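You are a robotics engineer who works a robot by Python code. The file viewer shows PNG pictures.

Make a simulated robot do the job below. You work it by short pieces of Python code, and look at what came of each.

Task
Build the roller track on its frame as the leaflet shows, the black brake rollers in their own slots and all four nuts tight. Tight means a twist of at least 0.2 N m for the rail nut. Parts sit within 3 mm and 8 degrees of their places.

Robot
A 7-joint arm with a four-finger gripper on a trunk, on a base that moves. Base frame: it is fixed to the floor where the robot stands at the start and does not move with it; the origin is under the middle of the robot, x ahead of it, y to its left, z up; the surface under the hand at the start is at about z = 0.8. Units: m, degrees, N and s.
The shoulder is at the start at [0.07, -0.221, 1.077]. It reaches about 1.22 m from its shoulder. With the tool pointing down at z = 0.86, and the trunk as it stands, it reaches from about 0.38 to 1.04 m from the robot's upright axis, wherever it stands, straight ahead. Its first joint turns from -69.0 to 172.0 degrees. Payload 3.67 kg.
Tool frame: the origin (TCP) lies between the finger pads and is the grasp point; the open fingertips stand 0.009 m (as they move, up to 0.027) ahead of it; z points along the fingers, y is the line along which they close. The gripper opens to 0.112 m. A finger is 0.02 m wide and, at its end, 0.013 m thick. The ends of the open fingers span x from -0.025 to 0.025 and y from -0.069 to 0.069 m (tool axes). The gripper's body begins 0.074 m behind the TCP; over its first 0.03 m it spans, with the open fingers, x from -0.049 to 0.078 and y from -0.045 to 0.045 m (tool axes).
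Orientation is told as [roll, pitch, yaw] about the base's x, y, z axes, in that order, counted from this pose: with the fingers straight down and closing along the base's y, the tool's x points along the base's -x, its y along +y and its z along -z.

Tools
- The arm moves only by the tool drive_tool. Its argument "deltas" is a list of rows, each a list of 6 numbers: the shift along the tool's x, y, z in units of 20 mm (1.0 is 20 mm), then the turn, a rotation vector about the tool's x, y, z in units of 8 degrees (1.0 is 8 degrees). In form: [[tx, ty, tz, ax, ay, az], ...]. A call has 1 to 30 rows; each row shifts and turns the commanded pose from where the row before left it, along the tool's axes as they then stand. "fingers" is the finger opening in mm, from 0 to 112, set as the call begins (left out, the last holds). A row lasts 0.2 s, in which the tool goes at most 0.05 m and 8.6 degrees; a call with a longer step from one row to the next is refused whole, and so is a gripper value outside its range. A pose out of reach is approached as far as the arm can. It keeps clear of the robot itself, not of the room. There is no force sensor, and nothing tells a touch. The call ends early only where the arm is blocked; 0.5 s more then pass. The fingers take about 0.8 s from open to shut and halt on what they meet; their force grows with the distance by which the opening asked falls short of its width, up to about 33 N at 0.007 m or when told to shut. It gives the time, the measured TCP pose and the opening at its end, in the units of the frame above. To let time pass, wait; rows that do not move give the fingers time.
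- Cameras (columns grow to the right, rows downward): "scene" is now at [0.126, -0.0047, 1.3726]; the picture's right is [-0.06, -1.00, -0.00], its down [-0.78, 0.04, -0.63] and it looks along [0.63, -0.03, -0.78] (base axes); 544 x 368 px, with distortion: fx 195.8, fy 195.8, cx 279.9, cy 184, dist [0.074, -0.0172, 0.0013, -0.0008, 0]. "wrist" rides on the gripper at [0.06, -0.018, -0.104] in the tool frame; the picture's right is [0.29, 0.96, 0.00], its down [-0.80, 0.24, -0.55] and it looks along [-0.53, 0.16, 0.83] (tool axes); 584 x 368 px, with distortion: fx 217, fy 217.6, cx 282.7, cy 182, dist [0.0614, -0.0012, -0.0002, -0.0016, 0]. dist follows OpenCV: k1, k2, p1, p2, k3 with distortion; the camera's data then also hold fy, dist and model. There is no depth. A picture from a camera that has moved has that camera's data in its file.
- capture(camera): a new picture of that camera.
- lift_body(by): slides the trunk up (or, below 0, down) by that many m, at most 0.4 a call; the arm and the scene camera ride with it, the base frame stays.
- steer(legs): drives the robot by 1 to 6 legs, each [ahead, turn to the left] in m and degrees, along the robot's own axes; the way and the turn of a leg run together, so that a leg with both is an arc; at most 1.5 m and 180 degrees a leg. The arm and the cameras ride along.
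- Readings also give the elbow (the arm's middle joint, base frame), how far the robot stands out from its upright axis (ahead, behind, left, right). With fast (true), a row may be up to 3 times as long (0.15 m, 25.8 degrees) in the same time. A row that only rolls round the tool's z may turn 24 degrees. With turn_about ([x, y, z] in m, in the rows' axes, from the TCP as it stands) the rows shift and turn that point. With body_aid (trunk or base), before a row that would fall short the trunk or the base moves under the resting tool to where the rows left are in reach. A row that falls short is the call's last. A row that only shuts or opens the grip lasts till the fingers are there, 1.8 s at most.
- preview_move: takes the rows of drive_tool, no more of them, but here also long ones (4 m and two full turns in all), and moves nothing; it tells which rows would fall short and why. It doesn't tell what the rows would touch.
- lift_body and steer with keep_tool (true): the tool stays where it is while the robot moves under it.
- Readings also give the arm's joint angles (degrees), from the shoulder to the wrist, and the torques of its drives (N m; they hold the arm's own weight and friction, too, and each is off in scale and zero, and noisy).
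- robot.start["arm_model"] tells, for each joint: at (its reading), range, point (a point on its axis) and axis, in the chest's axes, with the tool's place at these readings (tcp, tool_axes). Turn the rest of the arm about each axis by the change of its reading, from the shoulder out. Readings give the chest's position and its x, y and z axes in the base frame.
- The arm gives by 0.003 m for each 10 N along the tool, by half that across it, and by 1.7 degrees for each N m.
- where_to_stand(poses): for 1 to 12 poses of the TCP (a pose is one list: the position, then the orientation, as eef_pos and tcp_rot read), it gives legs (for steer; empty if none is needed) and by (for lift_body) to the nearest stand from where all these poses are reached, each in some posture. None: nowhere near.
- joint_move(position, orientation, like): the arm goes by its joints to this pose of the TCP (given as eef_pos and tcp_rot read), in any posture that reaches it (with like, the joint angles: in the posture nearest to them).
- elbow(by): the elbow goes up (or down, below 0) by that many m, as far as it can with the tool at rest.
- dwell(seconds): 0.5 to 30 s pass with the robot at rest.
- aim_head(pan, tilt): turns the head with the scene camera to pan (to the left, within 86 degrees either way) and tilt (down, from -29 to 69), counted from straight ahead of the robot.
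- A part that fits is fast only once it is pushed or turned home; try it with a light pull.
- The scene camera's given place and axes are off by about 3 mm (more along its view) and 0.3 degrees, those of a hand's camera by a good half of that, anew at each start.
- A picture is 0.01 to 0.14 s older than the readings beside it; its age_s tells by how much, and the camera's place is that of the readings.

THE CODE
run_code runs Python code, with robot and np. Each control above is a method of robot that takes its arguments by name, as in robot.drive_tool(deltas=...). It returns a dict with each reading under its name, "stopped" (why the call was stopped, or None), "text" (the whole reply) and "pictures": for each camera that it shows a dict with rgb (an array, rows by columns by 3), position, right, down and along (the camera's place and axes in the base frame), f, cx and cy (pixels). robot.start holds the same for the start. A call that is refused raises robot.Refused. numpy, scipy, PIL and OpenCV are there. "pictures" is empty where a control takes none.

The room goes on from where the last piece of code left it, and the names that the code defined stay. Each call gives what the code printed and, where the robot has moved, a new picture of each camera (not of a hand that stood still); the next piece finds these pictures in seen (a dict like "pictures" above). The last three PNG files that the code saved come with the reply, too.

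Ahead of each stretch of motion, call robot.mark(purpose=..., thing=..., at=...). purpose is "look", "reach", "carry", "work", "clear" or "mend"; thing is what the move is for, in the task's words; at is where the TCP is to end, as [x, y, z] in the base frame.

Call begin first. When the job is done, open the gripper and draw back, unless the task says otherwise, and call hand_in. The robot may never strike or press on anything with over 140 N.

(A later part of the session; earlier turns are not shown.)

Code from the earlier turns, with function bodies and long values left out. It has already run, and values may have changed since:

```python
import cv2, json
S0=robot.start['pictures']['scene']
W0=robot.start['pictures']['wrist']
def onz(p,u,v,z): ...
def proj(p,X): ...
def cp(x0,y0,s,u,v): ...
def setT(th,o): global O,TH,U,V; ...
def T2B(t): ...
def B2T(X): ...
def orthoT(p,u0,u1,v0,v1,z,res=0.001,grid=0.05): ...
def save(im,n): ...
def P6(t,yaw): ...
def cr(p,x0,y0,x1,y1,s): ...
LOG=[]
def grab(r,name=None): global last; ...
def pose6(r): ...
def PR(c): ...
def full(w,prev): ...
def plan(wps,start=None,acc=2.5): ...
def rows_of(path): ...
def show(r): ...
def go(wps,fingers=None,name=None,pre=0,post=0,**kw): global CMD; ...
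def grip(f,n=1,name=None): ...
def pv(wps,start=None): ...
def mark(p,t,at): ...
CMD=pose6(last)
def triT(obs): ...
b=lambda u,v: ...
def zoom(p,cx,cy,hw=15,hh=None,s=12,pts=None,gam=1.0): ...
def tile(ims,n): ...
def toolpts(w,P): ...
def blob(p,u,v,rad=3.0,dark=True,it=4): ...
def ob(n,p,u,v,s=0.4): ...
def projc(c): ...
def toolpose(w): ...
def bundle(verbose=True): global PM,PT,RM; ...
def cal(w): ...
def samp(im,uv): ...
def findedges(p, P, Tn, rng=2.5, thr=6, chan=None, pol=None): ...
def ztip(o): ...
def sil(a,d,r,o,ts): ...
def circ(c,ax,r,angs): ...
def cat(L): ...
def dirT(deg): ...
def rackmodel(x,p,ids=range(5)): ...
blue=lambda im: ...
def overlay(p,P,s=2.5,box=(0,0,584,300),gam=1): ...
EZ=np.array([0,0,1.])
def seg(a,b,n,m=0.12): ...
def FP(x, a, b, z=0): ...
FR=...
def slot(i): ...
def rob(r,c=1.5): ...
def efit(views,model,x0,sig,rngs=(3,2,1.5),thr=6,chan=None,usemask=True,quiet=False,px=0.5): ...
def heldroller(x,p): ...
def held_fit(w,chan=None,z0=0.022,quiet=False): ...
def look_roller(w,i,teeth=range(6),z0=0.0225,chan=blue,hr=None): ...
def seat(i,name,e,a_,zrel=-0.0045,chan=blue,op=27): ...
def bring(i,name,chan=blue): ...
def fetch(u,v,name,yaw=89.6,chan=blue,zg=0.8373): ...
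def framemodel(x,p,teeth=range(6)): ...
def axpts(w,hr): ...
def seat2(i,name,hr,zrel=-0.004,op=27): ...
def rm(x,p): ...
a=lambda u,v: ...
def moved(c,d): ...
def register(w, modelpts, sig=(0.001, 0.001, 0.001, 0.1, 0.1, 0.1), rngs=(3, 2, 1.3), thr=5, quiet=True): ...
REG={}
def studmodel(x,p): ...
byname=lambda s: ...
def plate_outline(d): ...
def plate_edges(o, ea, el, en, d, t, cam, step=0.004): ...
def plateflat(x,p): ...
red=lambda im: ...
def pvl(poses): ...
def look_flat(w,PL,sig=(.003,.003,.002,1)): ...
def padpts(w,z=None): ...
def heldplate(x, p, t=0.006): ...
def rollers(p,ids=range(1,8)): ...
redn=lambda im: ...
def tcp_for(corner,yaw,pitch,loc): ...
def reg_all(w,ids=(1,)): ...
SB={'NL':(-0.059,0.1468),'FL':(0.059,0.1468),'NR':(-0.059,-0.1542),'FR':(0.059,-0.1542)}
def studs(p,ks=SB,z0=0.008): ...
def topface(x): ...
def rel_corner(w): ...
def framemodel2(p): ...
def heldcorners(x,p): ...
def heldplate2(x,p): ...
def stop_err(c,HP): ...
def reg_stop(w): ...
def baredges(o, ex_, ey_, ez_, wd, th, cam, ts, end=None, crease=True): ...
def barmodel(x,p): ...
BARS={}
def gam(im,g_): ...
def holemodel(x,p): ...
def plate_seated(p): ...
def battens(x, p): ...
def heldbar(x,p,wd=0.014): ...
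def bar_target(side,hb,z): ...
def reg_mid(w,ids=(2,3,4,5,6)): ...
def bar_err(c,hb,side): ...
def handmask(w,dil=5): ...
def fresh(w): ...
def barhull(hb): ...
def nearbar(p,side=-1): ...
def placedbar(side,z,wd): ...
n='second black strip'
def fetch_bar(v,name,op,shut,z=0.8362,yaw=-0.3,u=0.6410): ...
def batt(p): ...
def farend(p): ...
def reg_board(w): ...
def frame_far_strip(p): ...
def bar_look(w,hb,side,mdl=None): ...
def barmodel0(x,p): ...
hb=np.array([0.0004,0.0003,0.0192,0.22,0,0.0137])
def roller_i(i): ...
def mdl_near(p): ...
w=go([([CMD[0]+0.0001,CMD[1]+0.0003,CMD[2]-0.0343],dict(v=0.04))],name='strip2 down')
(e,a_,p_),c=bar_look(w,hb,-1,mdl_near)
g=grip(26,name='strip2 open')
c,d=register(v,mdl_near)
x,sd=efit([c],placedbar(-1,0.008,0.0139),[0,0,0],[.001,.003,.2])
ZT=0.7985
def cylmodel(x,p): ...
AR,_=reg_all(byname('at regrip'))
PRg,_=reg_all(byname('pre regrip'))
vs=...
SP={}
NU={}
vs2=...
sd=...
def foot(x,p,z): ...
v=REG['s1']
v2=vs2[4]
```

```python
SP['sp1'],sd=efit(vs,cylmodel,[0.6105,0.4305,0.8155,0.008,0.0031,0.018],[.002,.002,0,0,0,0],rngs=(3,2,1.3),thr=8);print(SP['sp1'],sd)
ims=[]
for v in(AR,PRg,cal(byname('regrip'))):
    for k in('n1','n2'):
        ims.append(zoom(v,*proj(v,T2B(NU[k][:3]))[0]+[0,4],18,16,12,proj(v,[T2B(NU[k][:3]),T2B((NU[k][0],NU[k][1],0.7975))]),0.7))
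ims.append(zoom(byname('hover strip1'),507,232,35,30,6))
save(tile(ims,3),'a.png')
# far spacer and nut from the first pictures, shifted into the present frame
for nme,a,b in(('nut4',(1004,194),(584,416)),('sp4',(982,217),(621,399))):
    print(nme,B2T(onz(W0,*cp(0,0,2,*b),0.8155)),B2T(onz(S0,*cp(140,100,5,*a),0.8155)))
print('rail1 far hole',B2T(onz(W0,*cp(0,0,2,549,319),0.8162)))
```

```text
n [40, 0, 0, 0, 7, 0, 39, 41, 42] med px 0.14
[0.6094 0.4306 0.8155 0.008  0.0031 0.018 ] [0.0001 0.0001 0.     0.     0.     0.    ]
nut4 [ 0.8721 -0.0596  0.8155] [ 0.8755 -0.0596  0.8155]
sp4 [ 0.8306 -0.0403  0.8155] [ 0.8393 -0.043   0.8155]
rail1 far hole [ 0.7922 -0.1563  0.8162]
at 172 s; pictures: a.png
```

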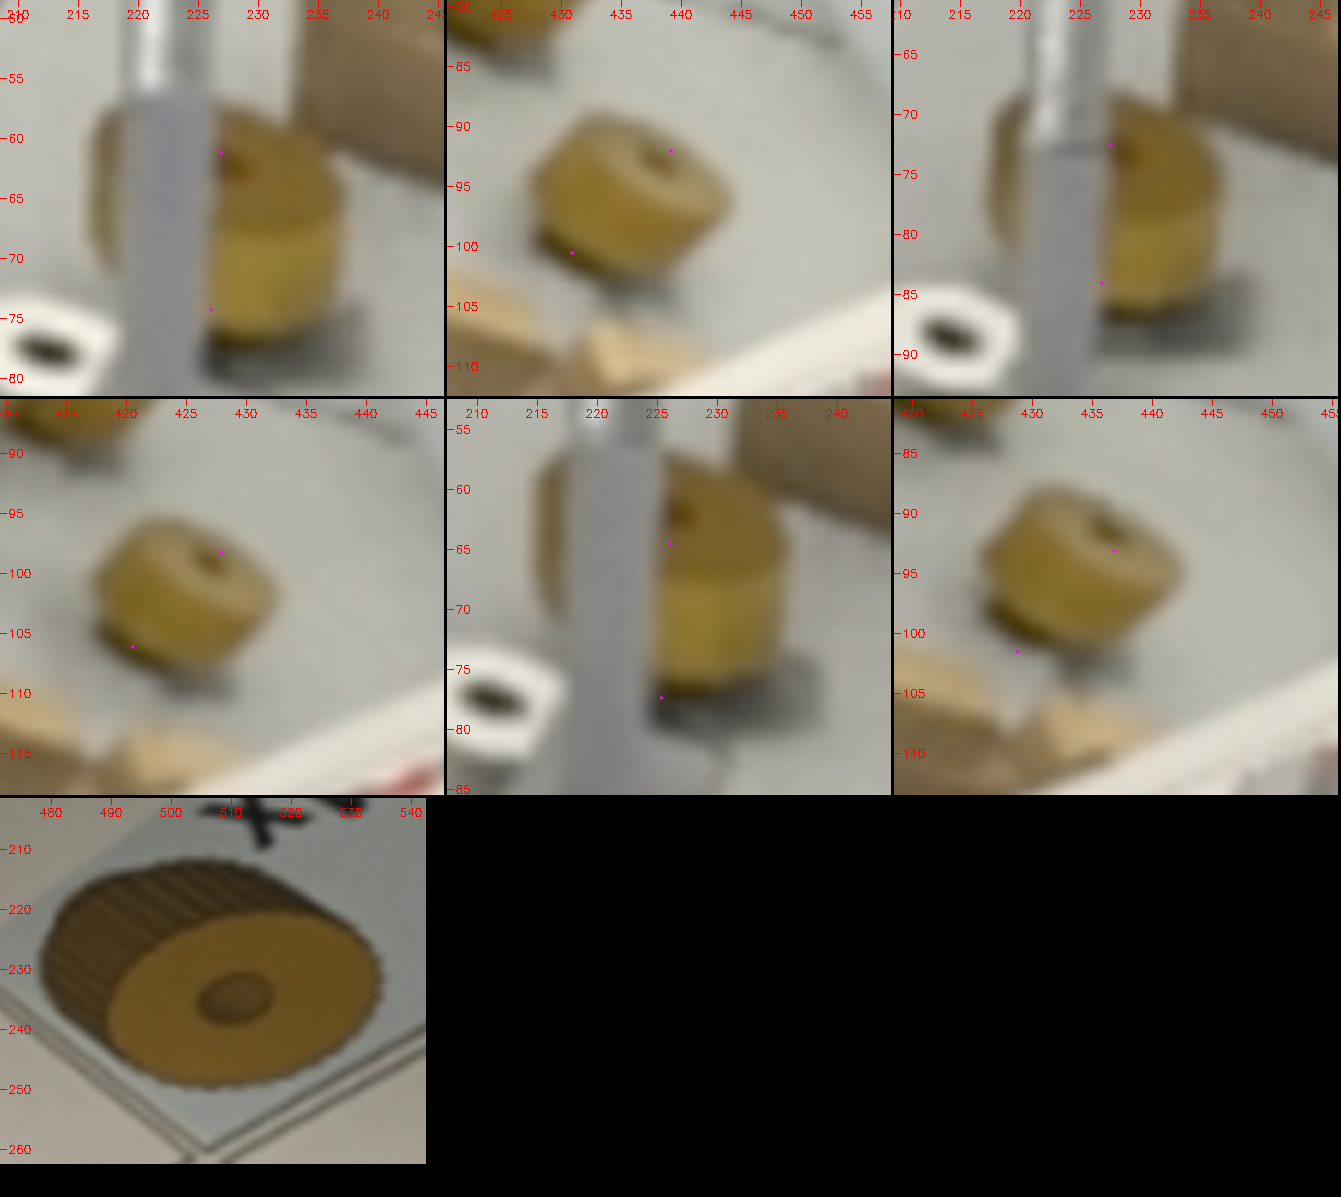

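```python
for yaw in(-90,-60):
    print(yaw);pv([([CMD[0],CMD[1],0.93],dict(b=0.03)),([0.473,0.405,0.93,yaw,0],dict(b=0.025)),[0.473,0.405,0.829]])
pv([([CMD[0],CMD[1],0.93],dict(b=0.03)),([0.61,0.43,0.93,-90,0],dict(b=0.025)),[0.61,0.43,0.829]])
pv([([CMD[0],CMD[1],0.93],dict(b=0.03)),([0.473,0.405,0.93,90,0],dict(b=0.025)),[0.473,0.405,0.829]])
```

```text
-90
10 every row is in reach
-60
10 every row is in reach
11 every row is in reach
28 every row is in reach
at 172 s; pictures: scene, wrist
```

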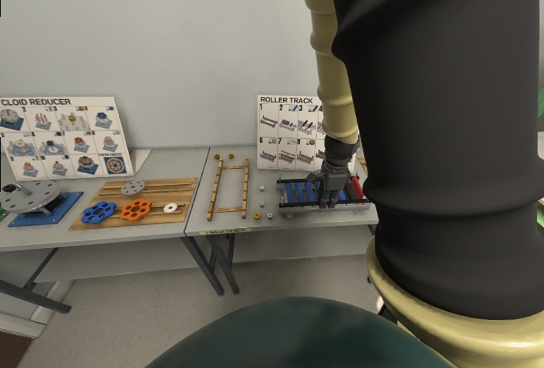

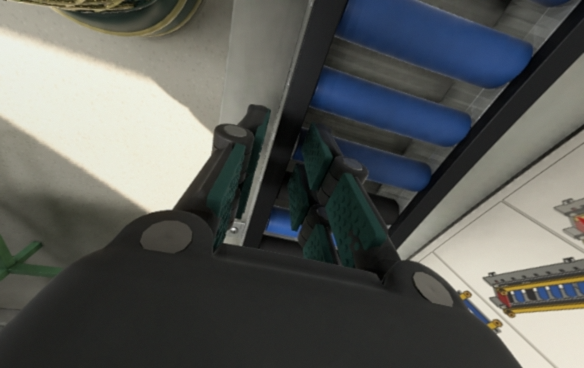

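```python
n='first spacer'
t=SP['sp3'][:2]+[0.0008,-0.0012];mark("reach",n,(t[0],t[1],0.829))
w=go([([CMD[0],CMD[1],0.93],dict(b=0.03)),([t[0],t[1],0.93,-90.2,-0.2],dict(b=0.025)),([t[0],t[1],0.86],dict(v=0.12,b=0.005)),([t[0],t[1],0.829],dict(v=0.05))],name='at sp3')
def heldcyl(x,p):
    c=p['tcp']+p['R']@x[:3];ax=p['R']@[0,0,-1.];return cat([circ(c,ax,x[3],np.arange(0,360,12)),circ(c,ax,x[4],np.arange(0,360,24))])
def find_top(w,x0,sig=(.003,.003,0,0,0),rngs=(5,3,2,1.3),usemask=False,thr=15):
    c=cal(fresh(w));x,sd=efit([c],heldcyl,x0,sig,rngs=rngs,thr=thr,usemask=usemask);print('in tool',x,sd[:3])
    save(zoom(c,285,150,60,60,7,proj(c,heldcyl(x,c)[0])),'a.png');return x
x=find_top(w,[0,0,w['tcp'][2]-0.8152,0.008,0.0032])
```

```text
t=176.6 at [0.4718 0.4073 0.8308] [-90.1  -0.1   0. ] err mm [-1.1  2.   1.8] [0.1 0.1 0. ] open 0.0256 stop None 
   q [150.7, -8.2, 3.7, 136.1, 20.8, -15.1, 97.5] tau [28.95, 5.54, -0.41, -6.51, -0.04, -0.18, -0.07] chest z 1.0769
  n [27] med px 0.13
in tool [-0.0021  0.0004  0.0156  0.008   0.0032] [0.0001 0.0001 0.    ]
at 177 s; pictures: scene, wrist, a.png
```

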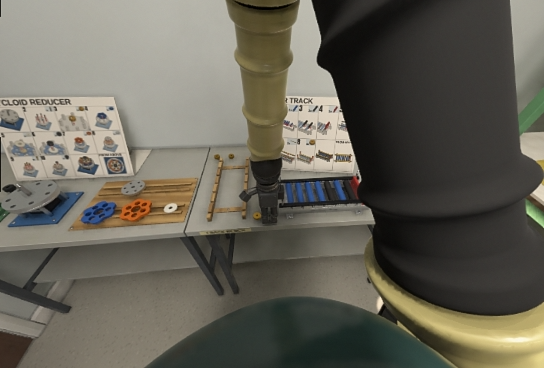

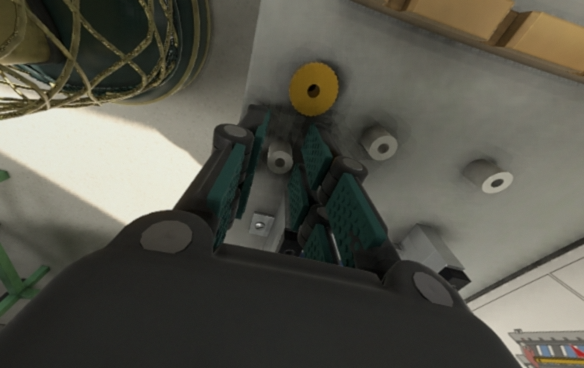

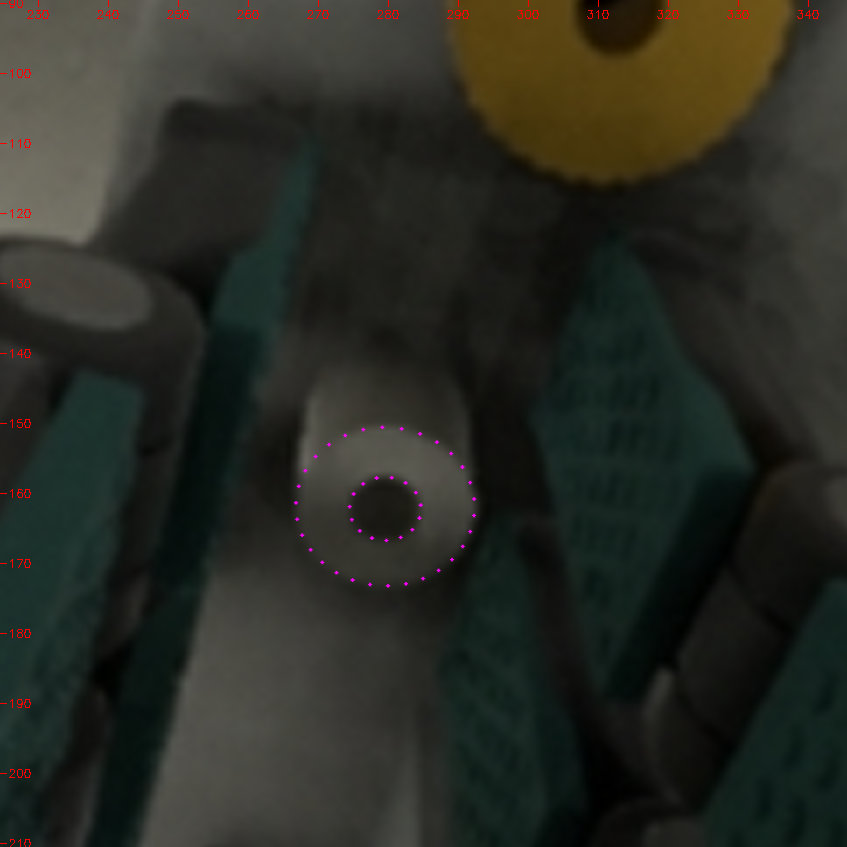

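```python
g=grip(3,name='grip sp3')
x=find_top(g,[0,0,0.0156,0.008,0.0032],sig=(.001,.0005,0,0,0),rngs=(2,1.3),thr=6)
save(zoom(fresh(g),285,150,60,60,7,proj(cal(g),heldcyl([0,0,0.0156,0.008,0.0032],cal(g))[0]),0.5),'b.png')
```

```text
t=177.2 at [0.4719 0.4072 0.8306] [-90.1  -0.1   0. ] err mm [-1.1  1.9  1.6] [0.1 0.1 0. ] open 0.0119 stop None 
   q [150.7, -8.2, 3.6, 136.0, 20.8, -15.1, 97.5] tau [27.6, 5.46, -0.33, -6.8, -0.05, -0.18, -0.07] chest z 1.0769
  n [19] med px 0.27
in tool [-0.0007 -0.0001  0.0156  0.008   0.0032] [0.0002 0.0001 0.    ]
at 177 s; pictures: scene, wrist, a.png, b.png
```

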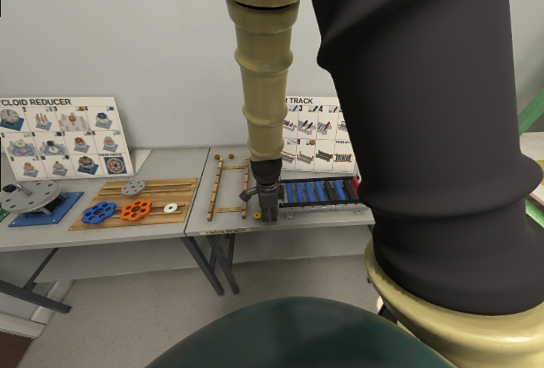

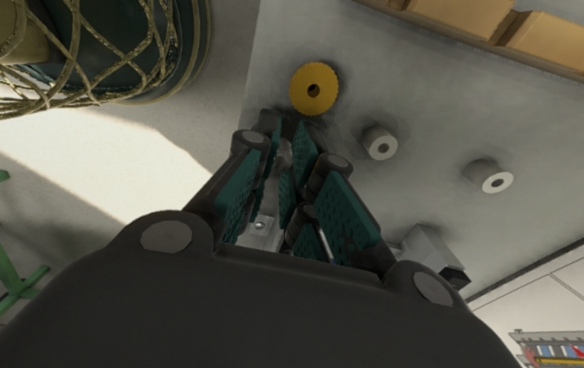

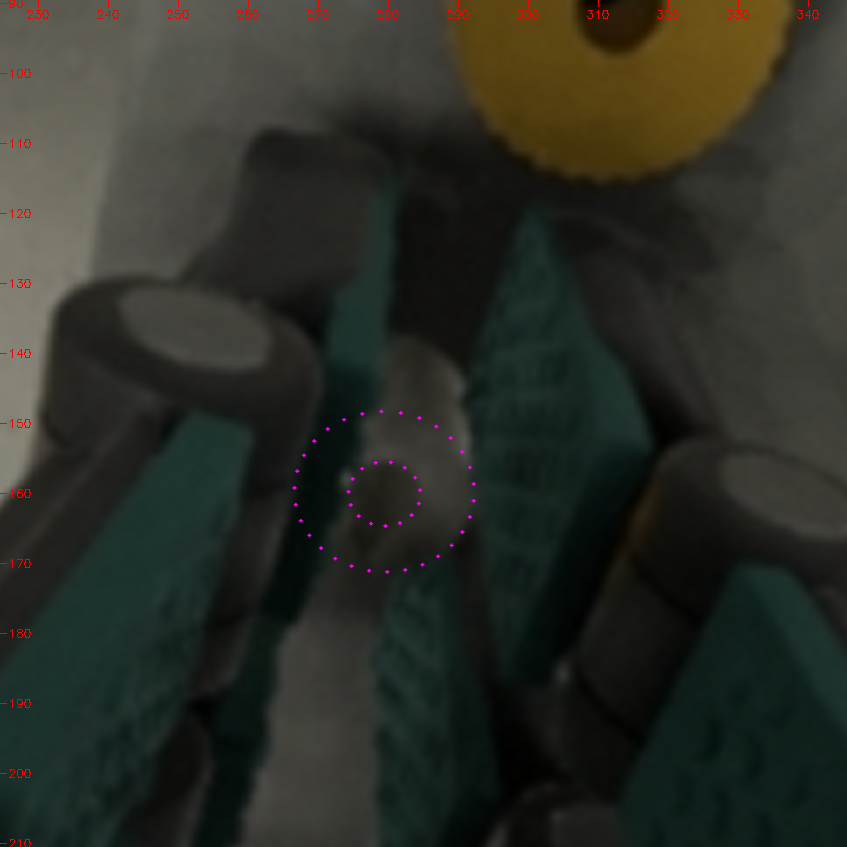

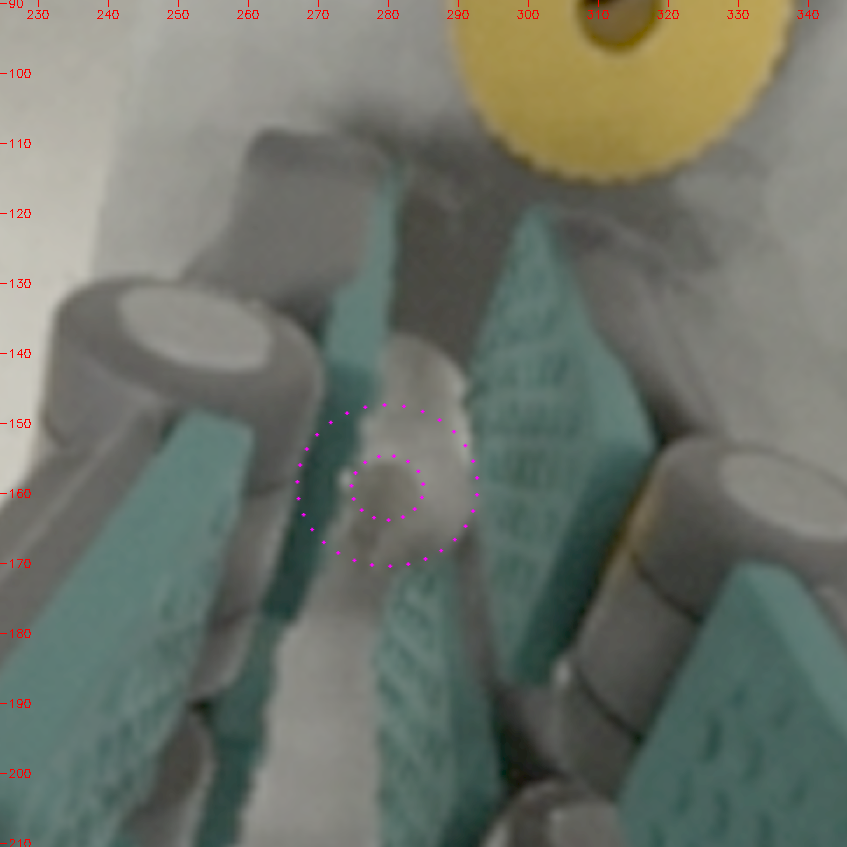

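```python
STUD={k:B2T(FP(FR,*SB[k],0.046)) for k in SB};print(STUD)
t=STUD['NL'][:2]+[0.001,-0.0016];mark("carry",n,(t[0],t[1],0.878))
w=go([([CMD[0],CMD[1],0.93],dict(v=0.15,b=0.015)),([t[0],t[1],0.93],dict(v=0.1,b=0.005)),([t[0],t[1],0.919],dict(v=0.03))],name='hover sp3');assert w['opening']>0.010
def strips(p):
    out=[]
    for s in(-1,1):
        out.append(baredges(FP(FR,s*0.059+0.0003,0,0.008),dirT(90+FR[3]),dirT(180+FR[3]),EZ,0.0139,0.008,p['position'],np.linspace(-0.16,0.155,64),crease=False))
    return cat(out)
def barends(p):
    out=[]
    for s in(-1,1):
        for b in(0.160,-0.168):
            for a in(0.052,0.066): out.append(seg(FP(FR,s*a,b,-0.002),FP(FR,s*a,b,-0.036),6))
            out.append(seg(FP(FR,s*0.052,b,0),FP(FR,s*0.066,b,0),4))
    return cat(out)
def mdl_left(p): return cat([strips(p),rollers(p,(1,2,3)),studs(p,['FL','NL'],0.012)])
v=fresh(w);c,d=register(v,mdl_left,quiet=False);print(d)
print('spacer bottom - tip',(B2T(c['tcp']+c['R']@[-0.0003,0,0.0336])-STUD['NL'])*1000)
save(overlay(c,np.vstack([mdl_left(c)[0],barends(c)[0]]),2.5,gam=0.7),'a.png')
save(zoom(c,285,130,50,50,8,proj(c,studs(c,['NL'])[0]),0.5),'b.png')
```

```text
{'NL': array([0.4922, 0.3604, 0.8833]), 'FL': array([0.6102, 0.3599, 0.8833]), 'NR': array([0.491 , 0.0594, 0.8833]), 'FR': array([0.609 , 0.0589, 0.8833])}
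t=179.1 at [0.4922 0.3603 0.921 ] [-90.1  -0.2   0. ] err mm [-1.1  1.5  2. ] [ 0.1 -0.   0. ] open 0.0119 stop None 
   q [161.3, -6.3, -2.8, 135.4, 15.1, -27.0, 96.3] tau [24.76, 3.13, -1.05, -9.02, -0.05, -0.16, -0.01] chest z 1.0764
  n [54] med px 0.18
[ 0.0006  0.0006 -0.0009 -0.0013  0.0255  0.0437]
spacer bottom - tip [0.4134 1.107  3.8387]
at 179 s; pictures: scene, wrist, a.png, b.png
```

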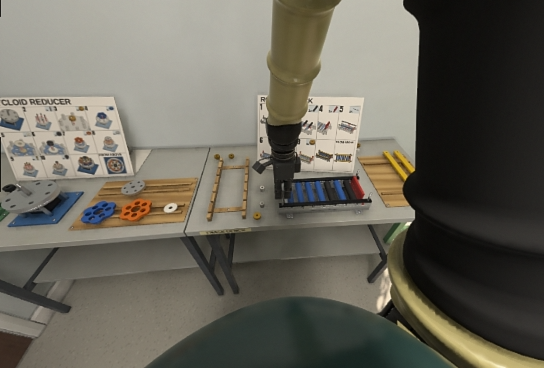

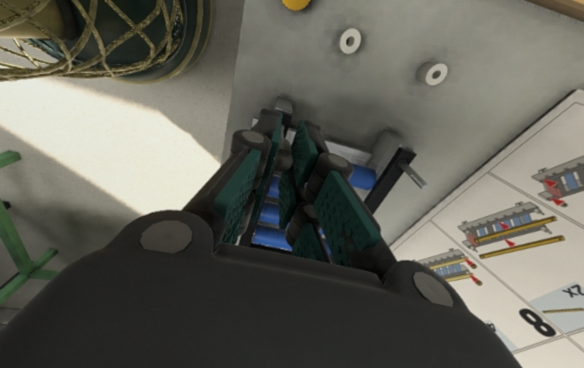

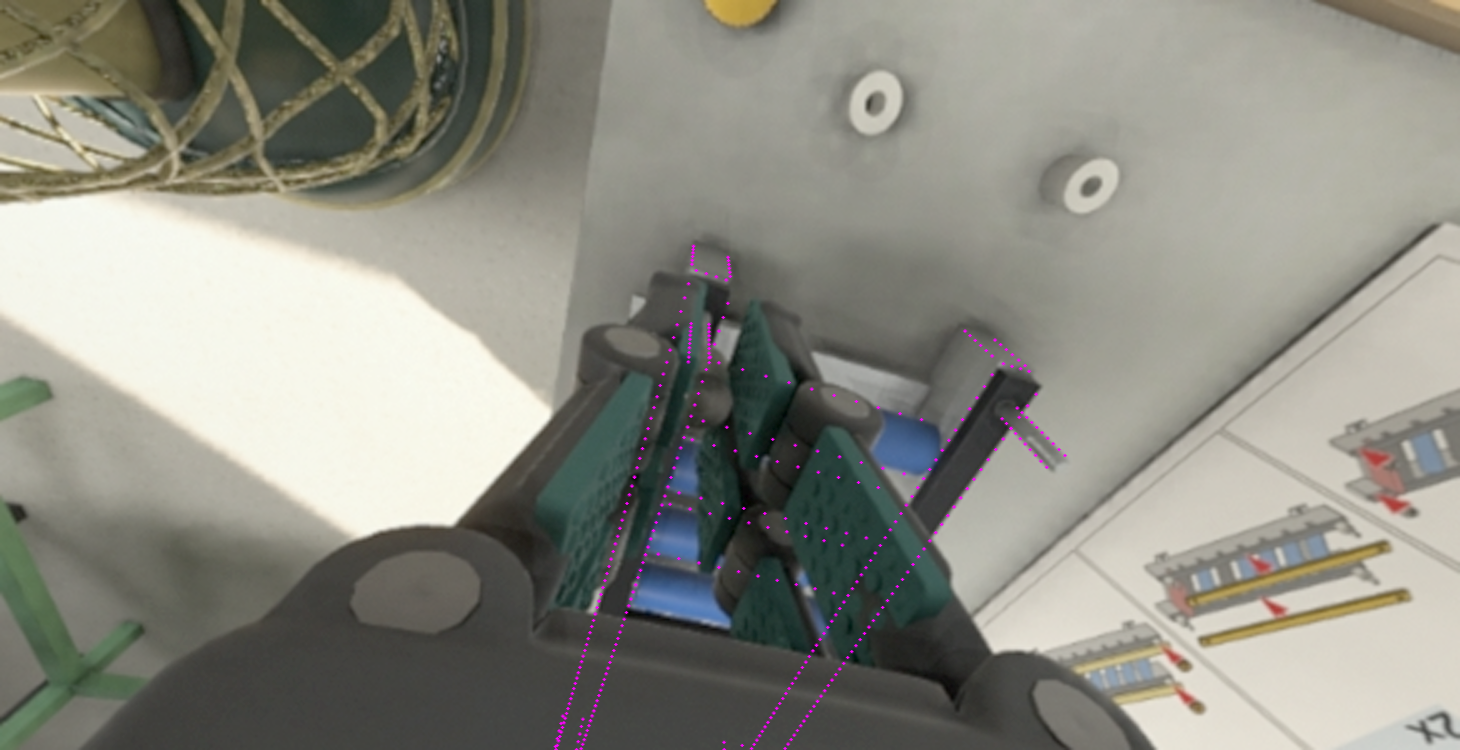

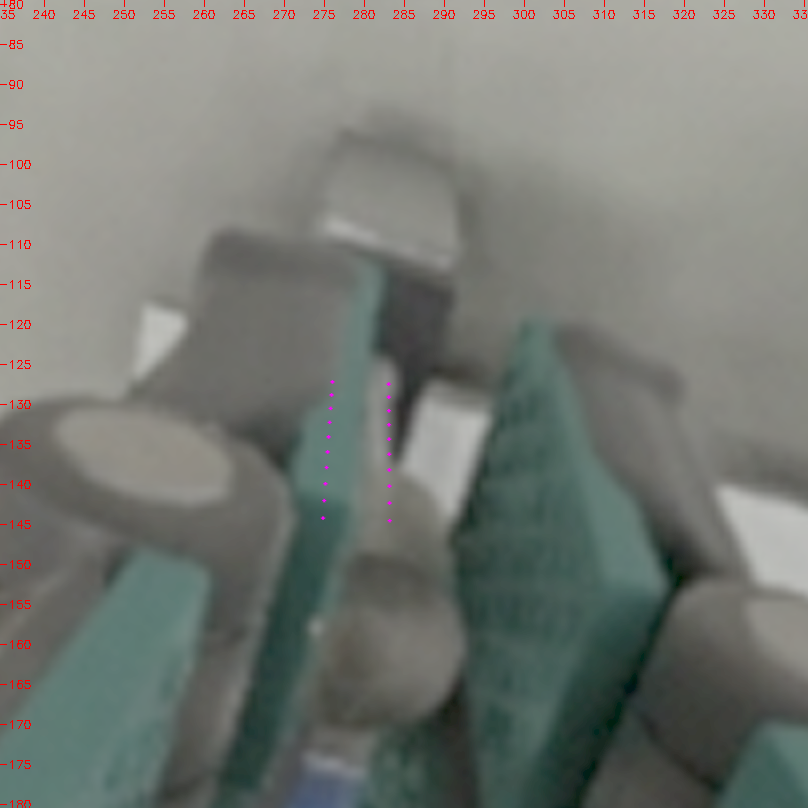

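```python
def rings(p,L): return cat([circ(T2B(x[:3]),EZ,r,np.arange(0,360,20)) for x in L for r in x[3:5]])
def endedges(p,b=0.160):
    out=[]
    for s in(-1,1):
        for a in(0.052,0.066): out.append(seg(FP(FR,s*a,b,-0.002),FP(FR,s*a,b,-0.036),6))
    return cat(out)
for mdl in(lambda p:cat([mdl_left(p),rings(p,[SP['sp1'],SP['sp2']]),endedges(p)]),lambda p:cat([rings(p,[SP['sp1'],SP['sp2']]),studs(p,['FL'],0.012)])):
    c,d=register(v,mdl,quiet=False,thr=4);print(d)
    print('spacer bottom - tip',(B2T(c['tcp']+c['R']@[-0.0003,0,0.0336])-STUD['NL'])*1000,proj(c,studs(c,['NL'])[0])[[10,13]])
```

```text
n [141] med px 0.25
[ 0.0008  0.0007 -0.0015 -0.1145  0.1343 -0.0255]
spacer bottom - tip [0.5508 1.1301 3.2932] [[283.0233 127.6467]
 [283.0286 132.767 ]]
  n [92] med px 0.18
[ 0.0007  0.0007 -0.0019 -0.0983  0.0964 -0.0789]
spacer bottom - tip [0.5338 1.2022 2.9143] [[282.9875 127.8993]
 [283.0005 133.0368]]
at 179 s; pictures: none, as the robot has not moved
```

```python
def stud_err(w,k,loc,mdl,thr=4):
    v=fresh(w);c,d=register(v,mdl,quiet=False,thr=thr)
    e=B2T(c['tcp']+c['R']@np.array(loc))-STUD[k];ax=B2T(c['R']@[0,0,-1.])
    print('part bottom - stud tip mm',np.round(e*1000,1),'lean',np.round(np.degrees(ax[:2]),2),'true-cmd',np.round((B2T(c['tcp'])-CMD[:3])*1000,1));return e,c
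M1=lambda p:cat([mdl_left(p),rings(p,[SP['sp1'],SP['sp2']]),endedges(p)])
LOC=[-0.0003,0,0.0336]
w=go([([CMD[0]-0.0003,CMD[1]-0.0009,CMD[2]-0.0018],dict(v=0.02))],name='hover sp3b')
e,c=stud_err(w,'NL',LOC,M1)
```

```text
t=179.5 at [0.4938 0.3603 0.9194] [-90.1  -0.1   0. ] err mm [0.9 2.4 2.2] [0.1 0.1 0. ] open 0.0119 stop None 
   q [161.1, -6.1, -2.9, 135.5, 15.1, -26.7, 96.1] tau [24.97, 1.99, -0.94, -8.86, -0.04, -0.34, -0.02] chest z 1.0764
  n [143] med px 0.3
part bottom - stud tip mm [ 0.8 -0.2  1.8] lean [0.09 0.23] true-cmd [0.2 2.7 1.6]
at 179 s; pictures: scene, wrist
```

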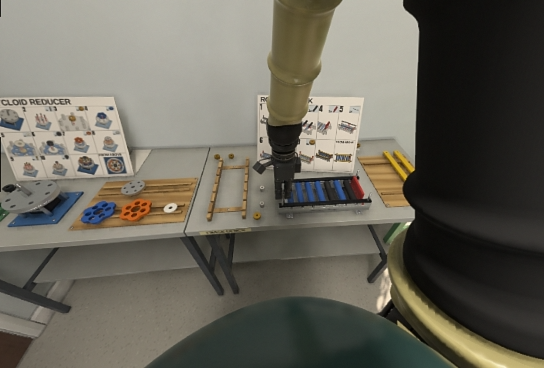

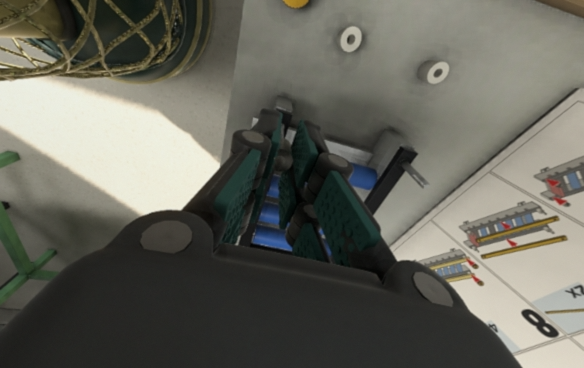

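```python
import inspect
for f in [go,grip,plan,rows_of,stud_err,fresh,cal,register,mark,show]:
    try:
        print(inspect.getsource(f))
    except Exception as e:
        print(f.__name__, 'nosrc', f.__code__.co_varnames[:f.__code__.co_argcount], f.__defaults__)
print(CMD)
w=robot.capture(camera='wrist')
print(w['text'])
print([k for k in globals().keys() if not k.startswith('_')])
```

```text
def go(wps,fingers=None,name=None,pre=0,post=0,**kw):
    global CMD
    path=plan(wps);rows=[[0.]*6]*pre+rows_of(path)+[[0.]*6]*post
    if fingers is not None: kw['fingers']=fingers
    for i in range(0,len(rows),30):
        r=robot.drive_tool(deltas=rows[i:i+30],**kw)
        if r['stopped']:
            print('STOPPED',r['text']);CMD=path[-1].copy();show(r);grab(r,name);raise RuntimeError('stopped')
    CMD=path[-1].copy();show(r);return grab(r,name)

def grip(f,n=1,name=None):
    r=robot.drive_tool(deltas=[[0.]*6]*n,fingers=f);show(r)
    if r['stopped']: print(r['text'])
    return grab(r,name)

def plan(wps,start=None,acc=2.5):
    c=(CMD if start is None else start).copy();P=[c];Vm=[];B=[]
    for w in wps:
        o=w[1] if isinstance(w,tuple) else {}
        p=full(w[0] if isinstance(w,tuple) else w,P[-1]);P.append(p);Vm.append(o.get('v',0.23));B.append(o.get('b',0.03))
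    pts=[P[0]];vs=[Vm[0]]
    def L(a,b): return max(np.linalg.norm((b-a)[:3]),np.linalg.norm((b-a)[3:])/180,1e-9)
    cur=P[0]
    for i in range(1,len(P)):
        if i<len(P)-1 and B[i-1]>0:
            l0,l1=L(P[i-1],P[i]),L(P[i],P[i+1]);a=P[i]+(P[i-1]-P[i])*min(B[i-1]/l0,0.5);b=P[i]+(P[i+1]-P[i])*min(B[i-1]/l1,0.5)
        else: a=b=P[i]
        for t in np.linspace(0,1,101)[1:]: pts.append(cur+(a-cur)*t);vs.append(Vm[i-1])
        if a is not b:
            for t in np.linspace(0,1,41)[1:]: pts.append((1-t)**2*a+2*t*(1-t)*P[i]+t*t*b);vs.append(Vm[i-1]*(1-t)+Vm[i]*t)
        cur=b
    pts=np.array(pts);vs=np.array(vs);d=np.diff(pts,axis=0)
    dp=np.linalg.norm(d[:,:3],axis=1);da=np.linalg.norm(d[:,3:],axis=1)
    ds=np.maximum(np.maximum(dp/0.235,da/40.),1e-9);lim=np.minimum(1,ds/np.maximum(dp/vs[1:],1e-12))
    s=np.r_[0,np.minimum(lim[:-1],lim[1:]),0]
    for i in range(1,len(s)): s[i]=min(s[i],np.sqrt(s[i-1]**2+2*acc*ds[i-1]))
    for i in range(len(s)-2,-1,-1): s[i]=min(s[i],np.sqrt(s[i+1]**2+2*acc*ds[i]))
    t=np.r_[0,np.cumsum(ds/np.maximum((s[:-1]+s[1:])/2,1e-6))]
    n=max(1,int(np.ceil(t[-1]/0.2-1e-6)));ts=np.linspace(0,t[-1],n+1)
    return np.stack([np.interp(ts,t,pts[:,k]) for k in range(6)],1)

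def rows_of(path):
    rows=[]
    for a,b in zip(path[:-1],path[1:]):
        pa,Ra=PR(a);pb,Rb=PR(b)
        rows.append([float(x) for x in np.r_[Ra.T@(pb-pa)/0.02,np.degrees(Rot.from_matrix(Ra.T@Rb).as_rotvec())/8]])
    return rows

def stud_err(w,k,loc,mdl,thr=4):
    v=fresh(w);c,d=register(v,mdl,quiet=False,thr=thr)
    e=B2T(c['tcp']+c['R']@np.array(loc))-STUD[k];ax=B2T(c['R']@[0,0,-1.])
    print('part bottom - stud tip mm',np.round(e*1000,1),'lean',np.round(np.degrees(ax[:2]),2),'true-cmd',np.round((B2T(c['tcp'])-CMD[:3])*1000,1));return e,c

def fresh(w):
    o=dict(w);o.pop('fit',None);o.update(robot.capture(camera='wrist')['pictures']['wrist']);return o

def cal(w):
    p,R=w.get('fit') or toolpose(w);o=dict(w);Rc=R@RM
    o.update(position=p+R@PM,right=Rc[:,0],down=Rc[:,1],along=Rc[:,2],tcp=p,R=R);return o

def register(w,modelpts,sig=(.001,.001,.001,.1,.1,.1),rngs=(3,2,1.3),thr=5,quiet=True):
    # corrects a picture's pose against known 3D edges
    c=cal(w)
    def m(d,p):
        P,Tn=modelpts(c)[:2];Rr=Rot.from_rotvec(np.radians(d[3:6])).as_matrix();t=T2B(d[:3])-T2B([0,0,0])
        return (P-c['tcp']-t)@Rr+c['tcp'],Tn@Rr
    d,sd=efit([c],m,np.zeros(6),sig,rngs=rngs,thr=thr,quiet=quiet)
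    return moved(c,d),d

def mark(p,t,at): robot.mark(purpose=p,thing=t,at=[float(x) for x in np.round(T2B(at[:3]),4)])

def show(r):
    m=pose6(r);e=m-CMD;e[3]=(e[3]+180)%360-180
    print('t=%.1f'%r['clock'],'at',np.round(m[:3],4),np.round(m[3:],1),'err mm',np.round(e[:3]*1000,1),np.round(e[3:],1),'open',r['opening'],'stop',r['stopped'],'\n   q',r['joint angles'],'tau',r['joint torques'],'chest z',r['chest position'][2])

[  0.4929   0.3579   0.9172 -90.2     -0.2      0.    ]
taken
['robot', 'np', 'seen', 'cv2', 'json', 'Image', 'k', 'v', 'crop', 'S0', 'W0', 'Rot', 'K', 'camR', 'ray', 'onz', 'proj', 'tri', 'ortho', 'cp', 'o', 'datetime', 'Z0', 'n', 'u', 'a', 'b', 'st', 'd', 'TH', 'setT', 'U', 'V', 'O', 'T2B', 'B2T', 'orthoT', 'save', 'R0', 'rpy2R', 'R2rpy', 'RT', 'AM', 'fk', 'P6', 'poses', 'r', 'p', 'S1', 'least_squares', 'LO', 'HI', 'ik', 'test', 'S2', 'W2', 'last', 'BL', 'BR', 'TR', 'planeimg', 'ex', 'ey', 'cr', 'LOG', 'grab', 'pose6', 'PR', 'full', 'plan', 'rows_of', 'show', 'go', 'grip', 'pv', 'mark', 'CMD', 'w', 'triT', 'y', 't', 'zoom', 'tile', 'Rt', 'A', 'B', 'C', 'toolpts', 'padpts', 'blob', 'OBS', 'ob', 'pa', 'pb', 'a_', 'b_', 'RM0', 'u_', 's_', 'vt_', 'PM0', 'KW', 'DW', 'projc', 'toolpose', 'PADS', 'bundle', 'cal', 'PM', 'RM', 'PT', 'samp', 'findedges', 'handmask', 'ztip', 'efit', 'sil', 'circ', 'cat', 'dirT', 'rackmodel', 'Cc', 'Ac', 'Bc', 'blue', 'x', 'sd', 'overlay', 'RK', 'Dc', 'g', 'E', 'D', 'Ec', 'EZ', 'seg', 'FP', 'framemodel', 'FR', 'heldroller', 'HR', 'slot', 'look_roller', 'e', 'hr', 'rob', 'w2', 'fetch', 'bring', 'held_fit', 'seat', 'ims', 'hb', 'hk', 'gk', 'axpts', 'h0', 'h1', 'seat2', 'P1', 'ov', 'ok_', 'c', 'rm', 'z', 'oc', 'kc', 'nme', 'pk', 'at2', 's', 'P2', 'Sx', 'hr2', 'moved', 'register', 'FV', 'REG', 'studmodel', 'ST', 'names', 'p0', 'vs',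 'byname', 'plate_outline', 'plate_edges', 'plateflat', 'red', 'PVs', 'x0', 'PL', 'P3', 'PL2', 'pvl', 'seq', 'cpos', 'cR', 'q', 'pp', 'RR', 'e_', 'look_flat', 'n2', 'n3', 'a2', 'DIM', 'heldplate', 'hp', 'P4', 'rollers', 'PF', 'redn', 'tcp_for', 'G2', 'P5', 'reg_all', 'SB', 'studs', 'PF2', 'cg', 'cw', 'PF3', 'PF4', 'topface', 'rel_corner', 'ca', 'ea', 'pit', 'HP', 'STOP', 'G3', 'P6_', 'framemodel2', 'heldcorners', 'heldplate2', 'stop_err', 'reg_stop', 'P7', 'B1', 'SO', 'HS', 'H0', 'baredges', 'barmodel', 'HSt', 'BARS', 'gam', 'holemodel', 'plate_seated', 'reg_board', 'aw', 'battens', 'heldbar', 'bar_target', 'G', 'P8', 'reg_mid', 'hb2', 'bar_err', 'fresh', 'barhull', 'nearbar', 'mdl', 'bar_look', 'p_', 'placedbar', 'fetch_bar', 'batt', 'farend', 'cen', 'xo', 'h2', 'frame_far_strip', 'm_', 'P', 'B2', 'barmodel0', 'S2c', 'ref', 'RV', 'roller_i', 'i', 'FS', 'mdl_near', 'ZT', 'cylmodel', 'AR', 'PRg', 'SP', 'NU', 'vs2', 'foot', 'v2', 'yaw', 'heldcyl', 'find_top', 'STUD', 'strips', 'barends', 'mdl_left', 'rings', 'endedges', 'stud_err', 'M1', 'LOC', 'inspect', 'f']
at 179 s; pictures: none, as the robot has not moved
```

```python
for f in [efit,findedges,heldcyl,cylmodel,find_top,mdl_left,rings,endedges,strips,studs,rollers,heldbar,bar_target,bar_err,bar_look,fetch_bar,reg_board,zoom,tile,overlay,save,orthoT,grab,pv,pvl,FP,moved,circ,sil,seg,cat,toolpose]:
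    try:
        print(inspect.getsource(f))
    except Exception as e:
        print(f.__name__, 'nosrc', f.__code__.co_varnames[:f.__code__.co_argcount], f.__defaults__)
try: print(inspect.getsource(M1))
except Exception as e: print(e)
print(FR,STUD,SP,NU,BARS)
w=fresh(LOG[-1]) if isinstance(LOG,list) else None
print(type(LOG),len(LOG))
```

```text
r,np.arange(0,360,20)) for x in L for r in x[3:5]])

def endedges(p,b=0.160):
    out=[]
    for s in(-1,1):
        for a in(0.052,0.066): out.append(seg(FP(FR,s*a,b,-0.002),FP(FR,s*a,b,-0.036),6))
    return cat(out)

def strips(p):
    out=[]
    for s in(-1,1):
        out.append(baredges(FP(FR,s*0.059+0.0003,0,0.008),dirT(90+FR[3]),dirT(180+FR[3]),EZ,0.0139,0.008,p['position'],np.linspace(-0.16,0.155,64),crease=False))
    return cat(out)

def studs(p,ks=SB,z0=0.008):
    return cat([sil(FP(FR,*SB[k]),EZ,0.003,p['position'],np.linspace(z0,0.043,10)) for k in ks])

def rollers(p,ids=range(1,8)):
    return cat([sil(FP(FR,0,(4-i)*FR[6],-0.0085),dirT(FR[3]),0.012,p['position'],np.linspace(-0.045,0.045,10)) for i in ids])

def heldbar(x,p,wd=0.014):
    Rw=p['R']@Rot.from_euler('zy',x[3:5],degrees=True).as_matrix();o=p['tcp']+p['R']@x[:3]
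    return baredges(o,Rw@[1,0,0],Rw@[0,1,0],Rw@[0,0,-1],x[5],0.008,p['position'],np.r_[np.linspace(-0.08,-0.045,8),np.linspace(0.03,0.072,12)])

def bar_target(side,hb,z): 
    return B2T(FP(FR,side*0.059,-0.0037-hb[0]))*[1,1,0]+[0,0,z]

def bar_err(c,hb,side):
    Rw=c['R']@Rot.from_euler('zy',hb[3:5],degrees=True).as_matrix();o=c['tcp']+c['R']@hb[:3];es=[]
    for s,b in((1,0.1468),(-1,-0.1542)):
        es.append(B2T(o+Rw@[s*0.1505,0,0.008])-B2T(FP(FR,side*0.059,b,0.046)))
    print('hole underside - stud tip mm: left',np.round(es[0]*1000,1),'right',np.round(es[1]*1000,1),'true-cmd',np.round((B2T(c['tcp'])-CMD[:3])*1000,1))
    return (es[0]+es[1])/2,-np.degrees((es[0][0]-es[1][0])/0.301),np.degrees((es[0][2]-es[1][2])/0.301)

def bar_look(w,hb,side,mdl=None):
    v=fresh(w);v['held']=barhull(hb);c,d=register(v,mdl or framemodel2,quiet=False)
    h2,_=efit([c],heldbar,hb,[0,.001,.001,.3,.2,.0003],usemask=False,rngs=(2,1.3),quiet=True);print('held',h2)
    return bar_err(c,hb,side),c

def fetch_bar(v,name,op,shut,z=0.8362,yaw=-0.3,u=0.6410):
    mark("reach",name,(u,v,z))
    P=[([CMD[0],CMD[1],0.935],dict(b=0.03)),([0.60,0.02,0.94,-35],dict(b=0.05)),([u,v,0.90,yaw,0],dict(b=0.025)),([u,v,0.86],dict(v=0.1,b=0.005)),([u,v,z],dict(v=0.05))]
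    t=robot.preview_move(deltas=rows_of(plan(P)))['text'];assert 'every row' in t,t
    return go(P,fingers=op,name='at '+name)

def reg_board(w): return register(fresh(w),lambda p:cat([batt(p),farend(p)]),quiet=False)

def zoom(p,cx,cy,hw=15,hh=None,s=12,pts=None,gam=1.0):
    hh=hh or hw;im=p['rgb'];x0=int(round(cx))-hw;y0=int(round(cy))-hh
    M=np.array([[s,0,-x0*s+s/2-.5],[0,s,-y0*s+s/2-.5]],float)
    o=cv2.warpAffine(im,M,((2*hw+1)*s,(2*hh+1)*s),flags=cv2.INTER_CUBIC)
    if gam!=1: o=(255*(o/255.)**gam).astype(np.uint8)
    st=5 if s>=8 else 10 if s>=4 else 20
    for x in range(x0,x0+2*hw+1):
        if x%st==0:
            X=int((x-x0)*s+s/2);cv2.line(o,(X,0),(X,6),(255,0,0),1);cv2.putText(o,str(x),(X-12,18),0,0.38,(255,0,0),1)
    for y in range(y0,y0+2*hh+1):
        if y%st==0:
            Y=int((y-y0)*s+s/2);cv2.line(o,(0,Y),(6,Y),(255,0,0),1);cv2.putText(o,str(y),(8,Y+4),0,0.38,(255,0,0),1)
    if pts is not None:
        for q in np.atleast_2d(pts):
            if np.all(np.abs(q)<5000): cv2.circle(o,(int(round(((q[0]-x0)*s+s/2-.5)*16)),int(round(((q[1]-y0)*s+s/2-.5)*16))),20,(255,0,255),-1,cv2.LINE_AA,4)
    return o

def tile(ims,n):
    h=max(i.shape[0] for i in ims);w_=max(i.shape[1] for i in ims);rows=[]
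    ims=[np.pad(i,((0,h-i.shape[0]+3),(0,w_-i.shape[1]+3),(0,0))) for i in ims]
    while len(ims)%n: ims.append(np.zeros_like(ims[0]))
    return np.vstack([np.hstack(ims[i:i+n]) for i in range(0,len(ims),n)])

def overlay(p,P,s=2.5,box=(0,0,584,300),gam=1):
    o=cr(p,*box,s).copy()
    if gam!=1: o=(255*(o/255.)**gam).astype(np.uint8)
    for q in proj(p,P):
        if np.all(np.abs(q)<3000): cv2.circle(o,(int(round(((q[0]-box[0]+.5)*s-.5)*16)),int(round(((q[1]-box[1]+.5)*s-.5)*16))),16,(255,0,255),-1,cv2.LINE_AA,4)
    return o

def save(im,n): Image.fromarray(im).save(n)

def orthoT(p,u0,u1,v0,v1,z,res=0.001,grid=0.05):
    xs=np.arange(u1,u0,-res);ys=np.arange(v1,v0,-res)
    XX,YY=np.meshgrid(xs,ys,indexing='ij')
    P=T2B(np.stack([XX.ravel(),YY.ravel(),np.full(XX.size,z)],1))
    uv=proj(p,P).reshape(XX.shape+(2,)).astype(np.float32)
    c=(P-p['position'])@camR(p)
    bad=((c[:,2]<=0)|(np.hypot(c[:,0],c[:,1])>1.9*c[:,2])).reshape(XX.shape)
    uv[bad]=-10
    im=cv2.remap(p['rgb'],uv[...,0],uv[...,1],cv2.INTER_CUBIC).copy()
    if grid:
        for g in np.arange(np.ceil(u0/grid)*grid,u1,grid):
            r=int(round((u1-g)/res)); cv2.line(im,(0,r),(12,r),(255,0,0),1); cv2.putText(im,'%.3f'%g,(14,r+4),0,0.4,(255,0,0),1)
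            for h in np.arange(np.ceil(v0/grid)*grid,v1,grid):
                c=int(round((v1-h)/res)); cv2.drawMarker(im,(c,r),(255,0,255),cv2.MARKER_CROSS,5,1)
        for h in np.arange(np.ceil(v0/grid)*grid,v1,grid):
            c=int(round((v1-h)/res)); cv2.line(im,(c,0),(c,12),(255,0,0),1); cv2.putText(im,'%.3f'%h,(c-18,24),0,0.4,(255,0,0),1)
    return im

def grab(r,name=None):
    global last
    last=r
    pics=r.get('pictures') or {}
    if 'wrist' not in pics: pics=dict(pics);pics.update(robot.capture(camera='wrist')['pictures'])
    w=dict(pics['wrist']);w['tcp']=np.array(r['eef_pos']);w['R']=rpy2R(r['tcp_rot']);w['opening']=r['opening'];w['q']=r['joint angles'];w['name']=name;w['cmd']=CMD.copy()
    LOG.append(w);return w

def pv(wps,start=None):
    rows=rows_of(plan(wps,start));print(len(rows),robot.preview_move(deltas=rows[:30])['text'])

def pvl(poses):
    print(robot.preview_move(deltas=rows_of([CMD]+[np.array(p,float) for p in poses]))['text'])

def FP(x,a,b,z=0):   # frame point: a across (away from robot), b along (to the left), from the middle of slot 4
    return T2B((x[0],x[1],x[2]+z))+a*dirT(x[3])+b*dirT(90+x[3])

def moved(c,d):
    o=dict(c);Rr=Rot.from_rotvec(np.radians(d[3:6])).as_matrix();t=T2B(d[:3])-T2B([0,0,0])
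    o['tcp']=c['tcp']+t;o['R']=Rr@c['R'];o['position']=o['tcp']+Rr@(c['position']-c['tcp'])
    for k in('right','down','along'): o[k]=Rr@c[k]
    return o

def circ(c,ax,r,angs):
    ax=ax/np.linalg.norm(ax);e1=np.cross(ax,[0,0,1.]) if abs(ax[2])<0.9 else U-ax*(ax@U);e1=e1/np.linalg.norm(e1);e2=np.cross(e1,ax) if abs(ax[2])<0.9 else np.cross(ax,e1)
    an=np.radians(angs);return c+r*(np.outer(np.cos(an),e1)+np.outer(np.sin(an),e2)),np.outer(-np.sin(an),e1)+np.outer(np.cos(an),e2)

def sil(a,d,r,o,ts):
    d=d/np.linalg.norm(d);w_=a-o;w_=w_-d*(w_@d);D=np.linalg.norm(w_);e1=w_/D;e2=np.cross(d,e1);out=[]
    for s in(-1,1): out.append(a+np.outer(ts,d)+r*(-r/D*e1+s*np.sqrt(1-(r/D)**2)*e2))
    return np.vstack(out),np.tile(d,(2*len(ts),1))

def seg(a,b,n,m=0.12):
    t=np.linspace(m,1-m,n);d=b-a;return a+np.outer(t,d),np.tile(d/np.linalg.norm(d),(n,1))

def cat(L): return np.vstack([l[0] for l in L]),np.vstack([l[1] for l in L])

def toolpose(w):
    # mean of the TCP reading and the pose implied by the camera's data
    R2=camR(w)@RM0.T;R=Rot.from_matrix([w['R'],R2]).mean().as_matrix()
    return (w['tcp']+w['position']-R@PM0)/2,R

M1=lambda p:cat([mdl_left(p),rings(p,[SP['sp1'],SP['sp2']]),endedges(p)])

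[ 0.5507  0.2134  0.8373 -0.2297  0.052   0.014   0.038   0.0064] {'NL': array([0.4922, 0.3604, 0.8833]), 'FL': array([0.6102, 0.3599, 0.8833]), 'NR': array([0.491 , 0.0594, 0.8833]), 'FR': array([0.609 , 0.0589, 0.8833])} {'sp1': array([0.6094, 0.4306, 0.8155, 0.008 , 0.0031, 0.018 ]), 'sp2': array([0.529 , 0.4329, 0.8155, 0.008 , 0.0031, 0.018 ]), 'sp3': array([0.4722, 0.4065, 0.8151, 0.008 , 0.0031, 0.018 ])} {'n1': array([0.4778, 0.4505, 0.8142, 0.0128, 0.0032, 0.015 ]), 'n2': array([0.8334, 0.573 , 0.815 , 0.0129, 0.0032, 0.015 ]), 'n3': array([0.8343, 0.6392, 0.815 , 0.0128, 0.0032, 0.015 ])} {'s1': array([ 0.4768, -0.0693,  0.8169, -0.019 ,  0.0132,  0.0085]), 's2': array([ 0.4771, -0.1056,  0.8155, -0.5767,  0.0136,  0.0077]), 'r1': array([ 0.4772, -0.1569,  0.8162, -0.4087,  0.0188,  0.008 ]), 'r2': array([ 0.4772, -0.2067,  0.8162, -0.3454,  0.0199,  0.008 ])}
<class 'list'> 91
at 179 s; pictures: none, as the robot has not moved
```

```python
w=fresh(LOG[-1])
save(cv2.resize(w['rgb'],None,fx=2,fy=2,interpolation=cv2.INTER_CUBIC),'w.png')
s=robot.capture(camera='scene')['pictures']['scene']
save(cv2.resize(s['rgb'],None,fx=2,fy=2,interpolation=cv2.INTER_CUBIC),'s.png')
```

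```text
at 179 s; pictures: w.png, s.png
```

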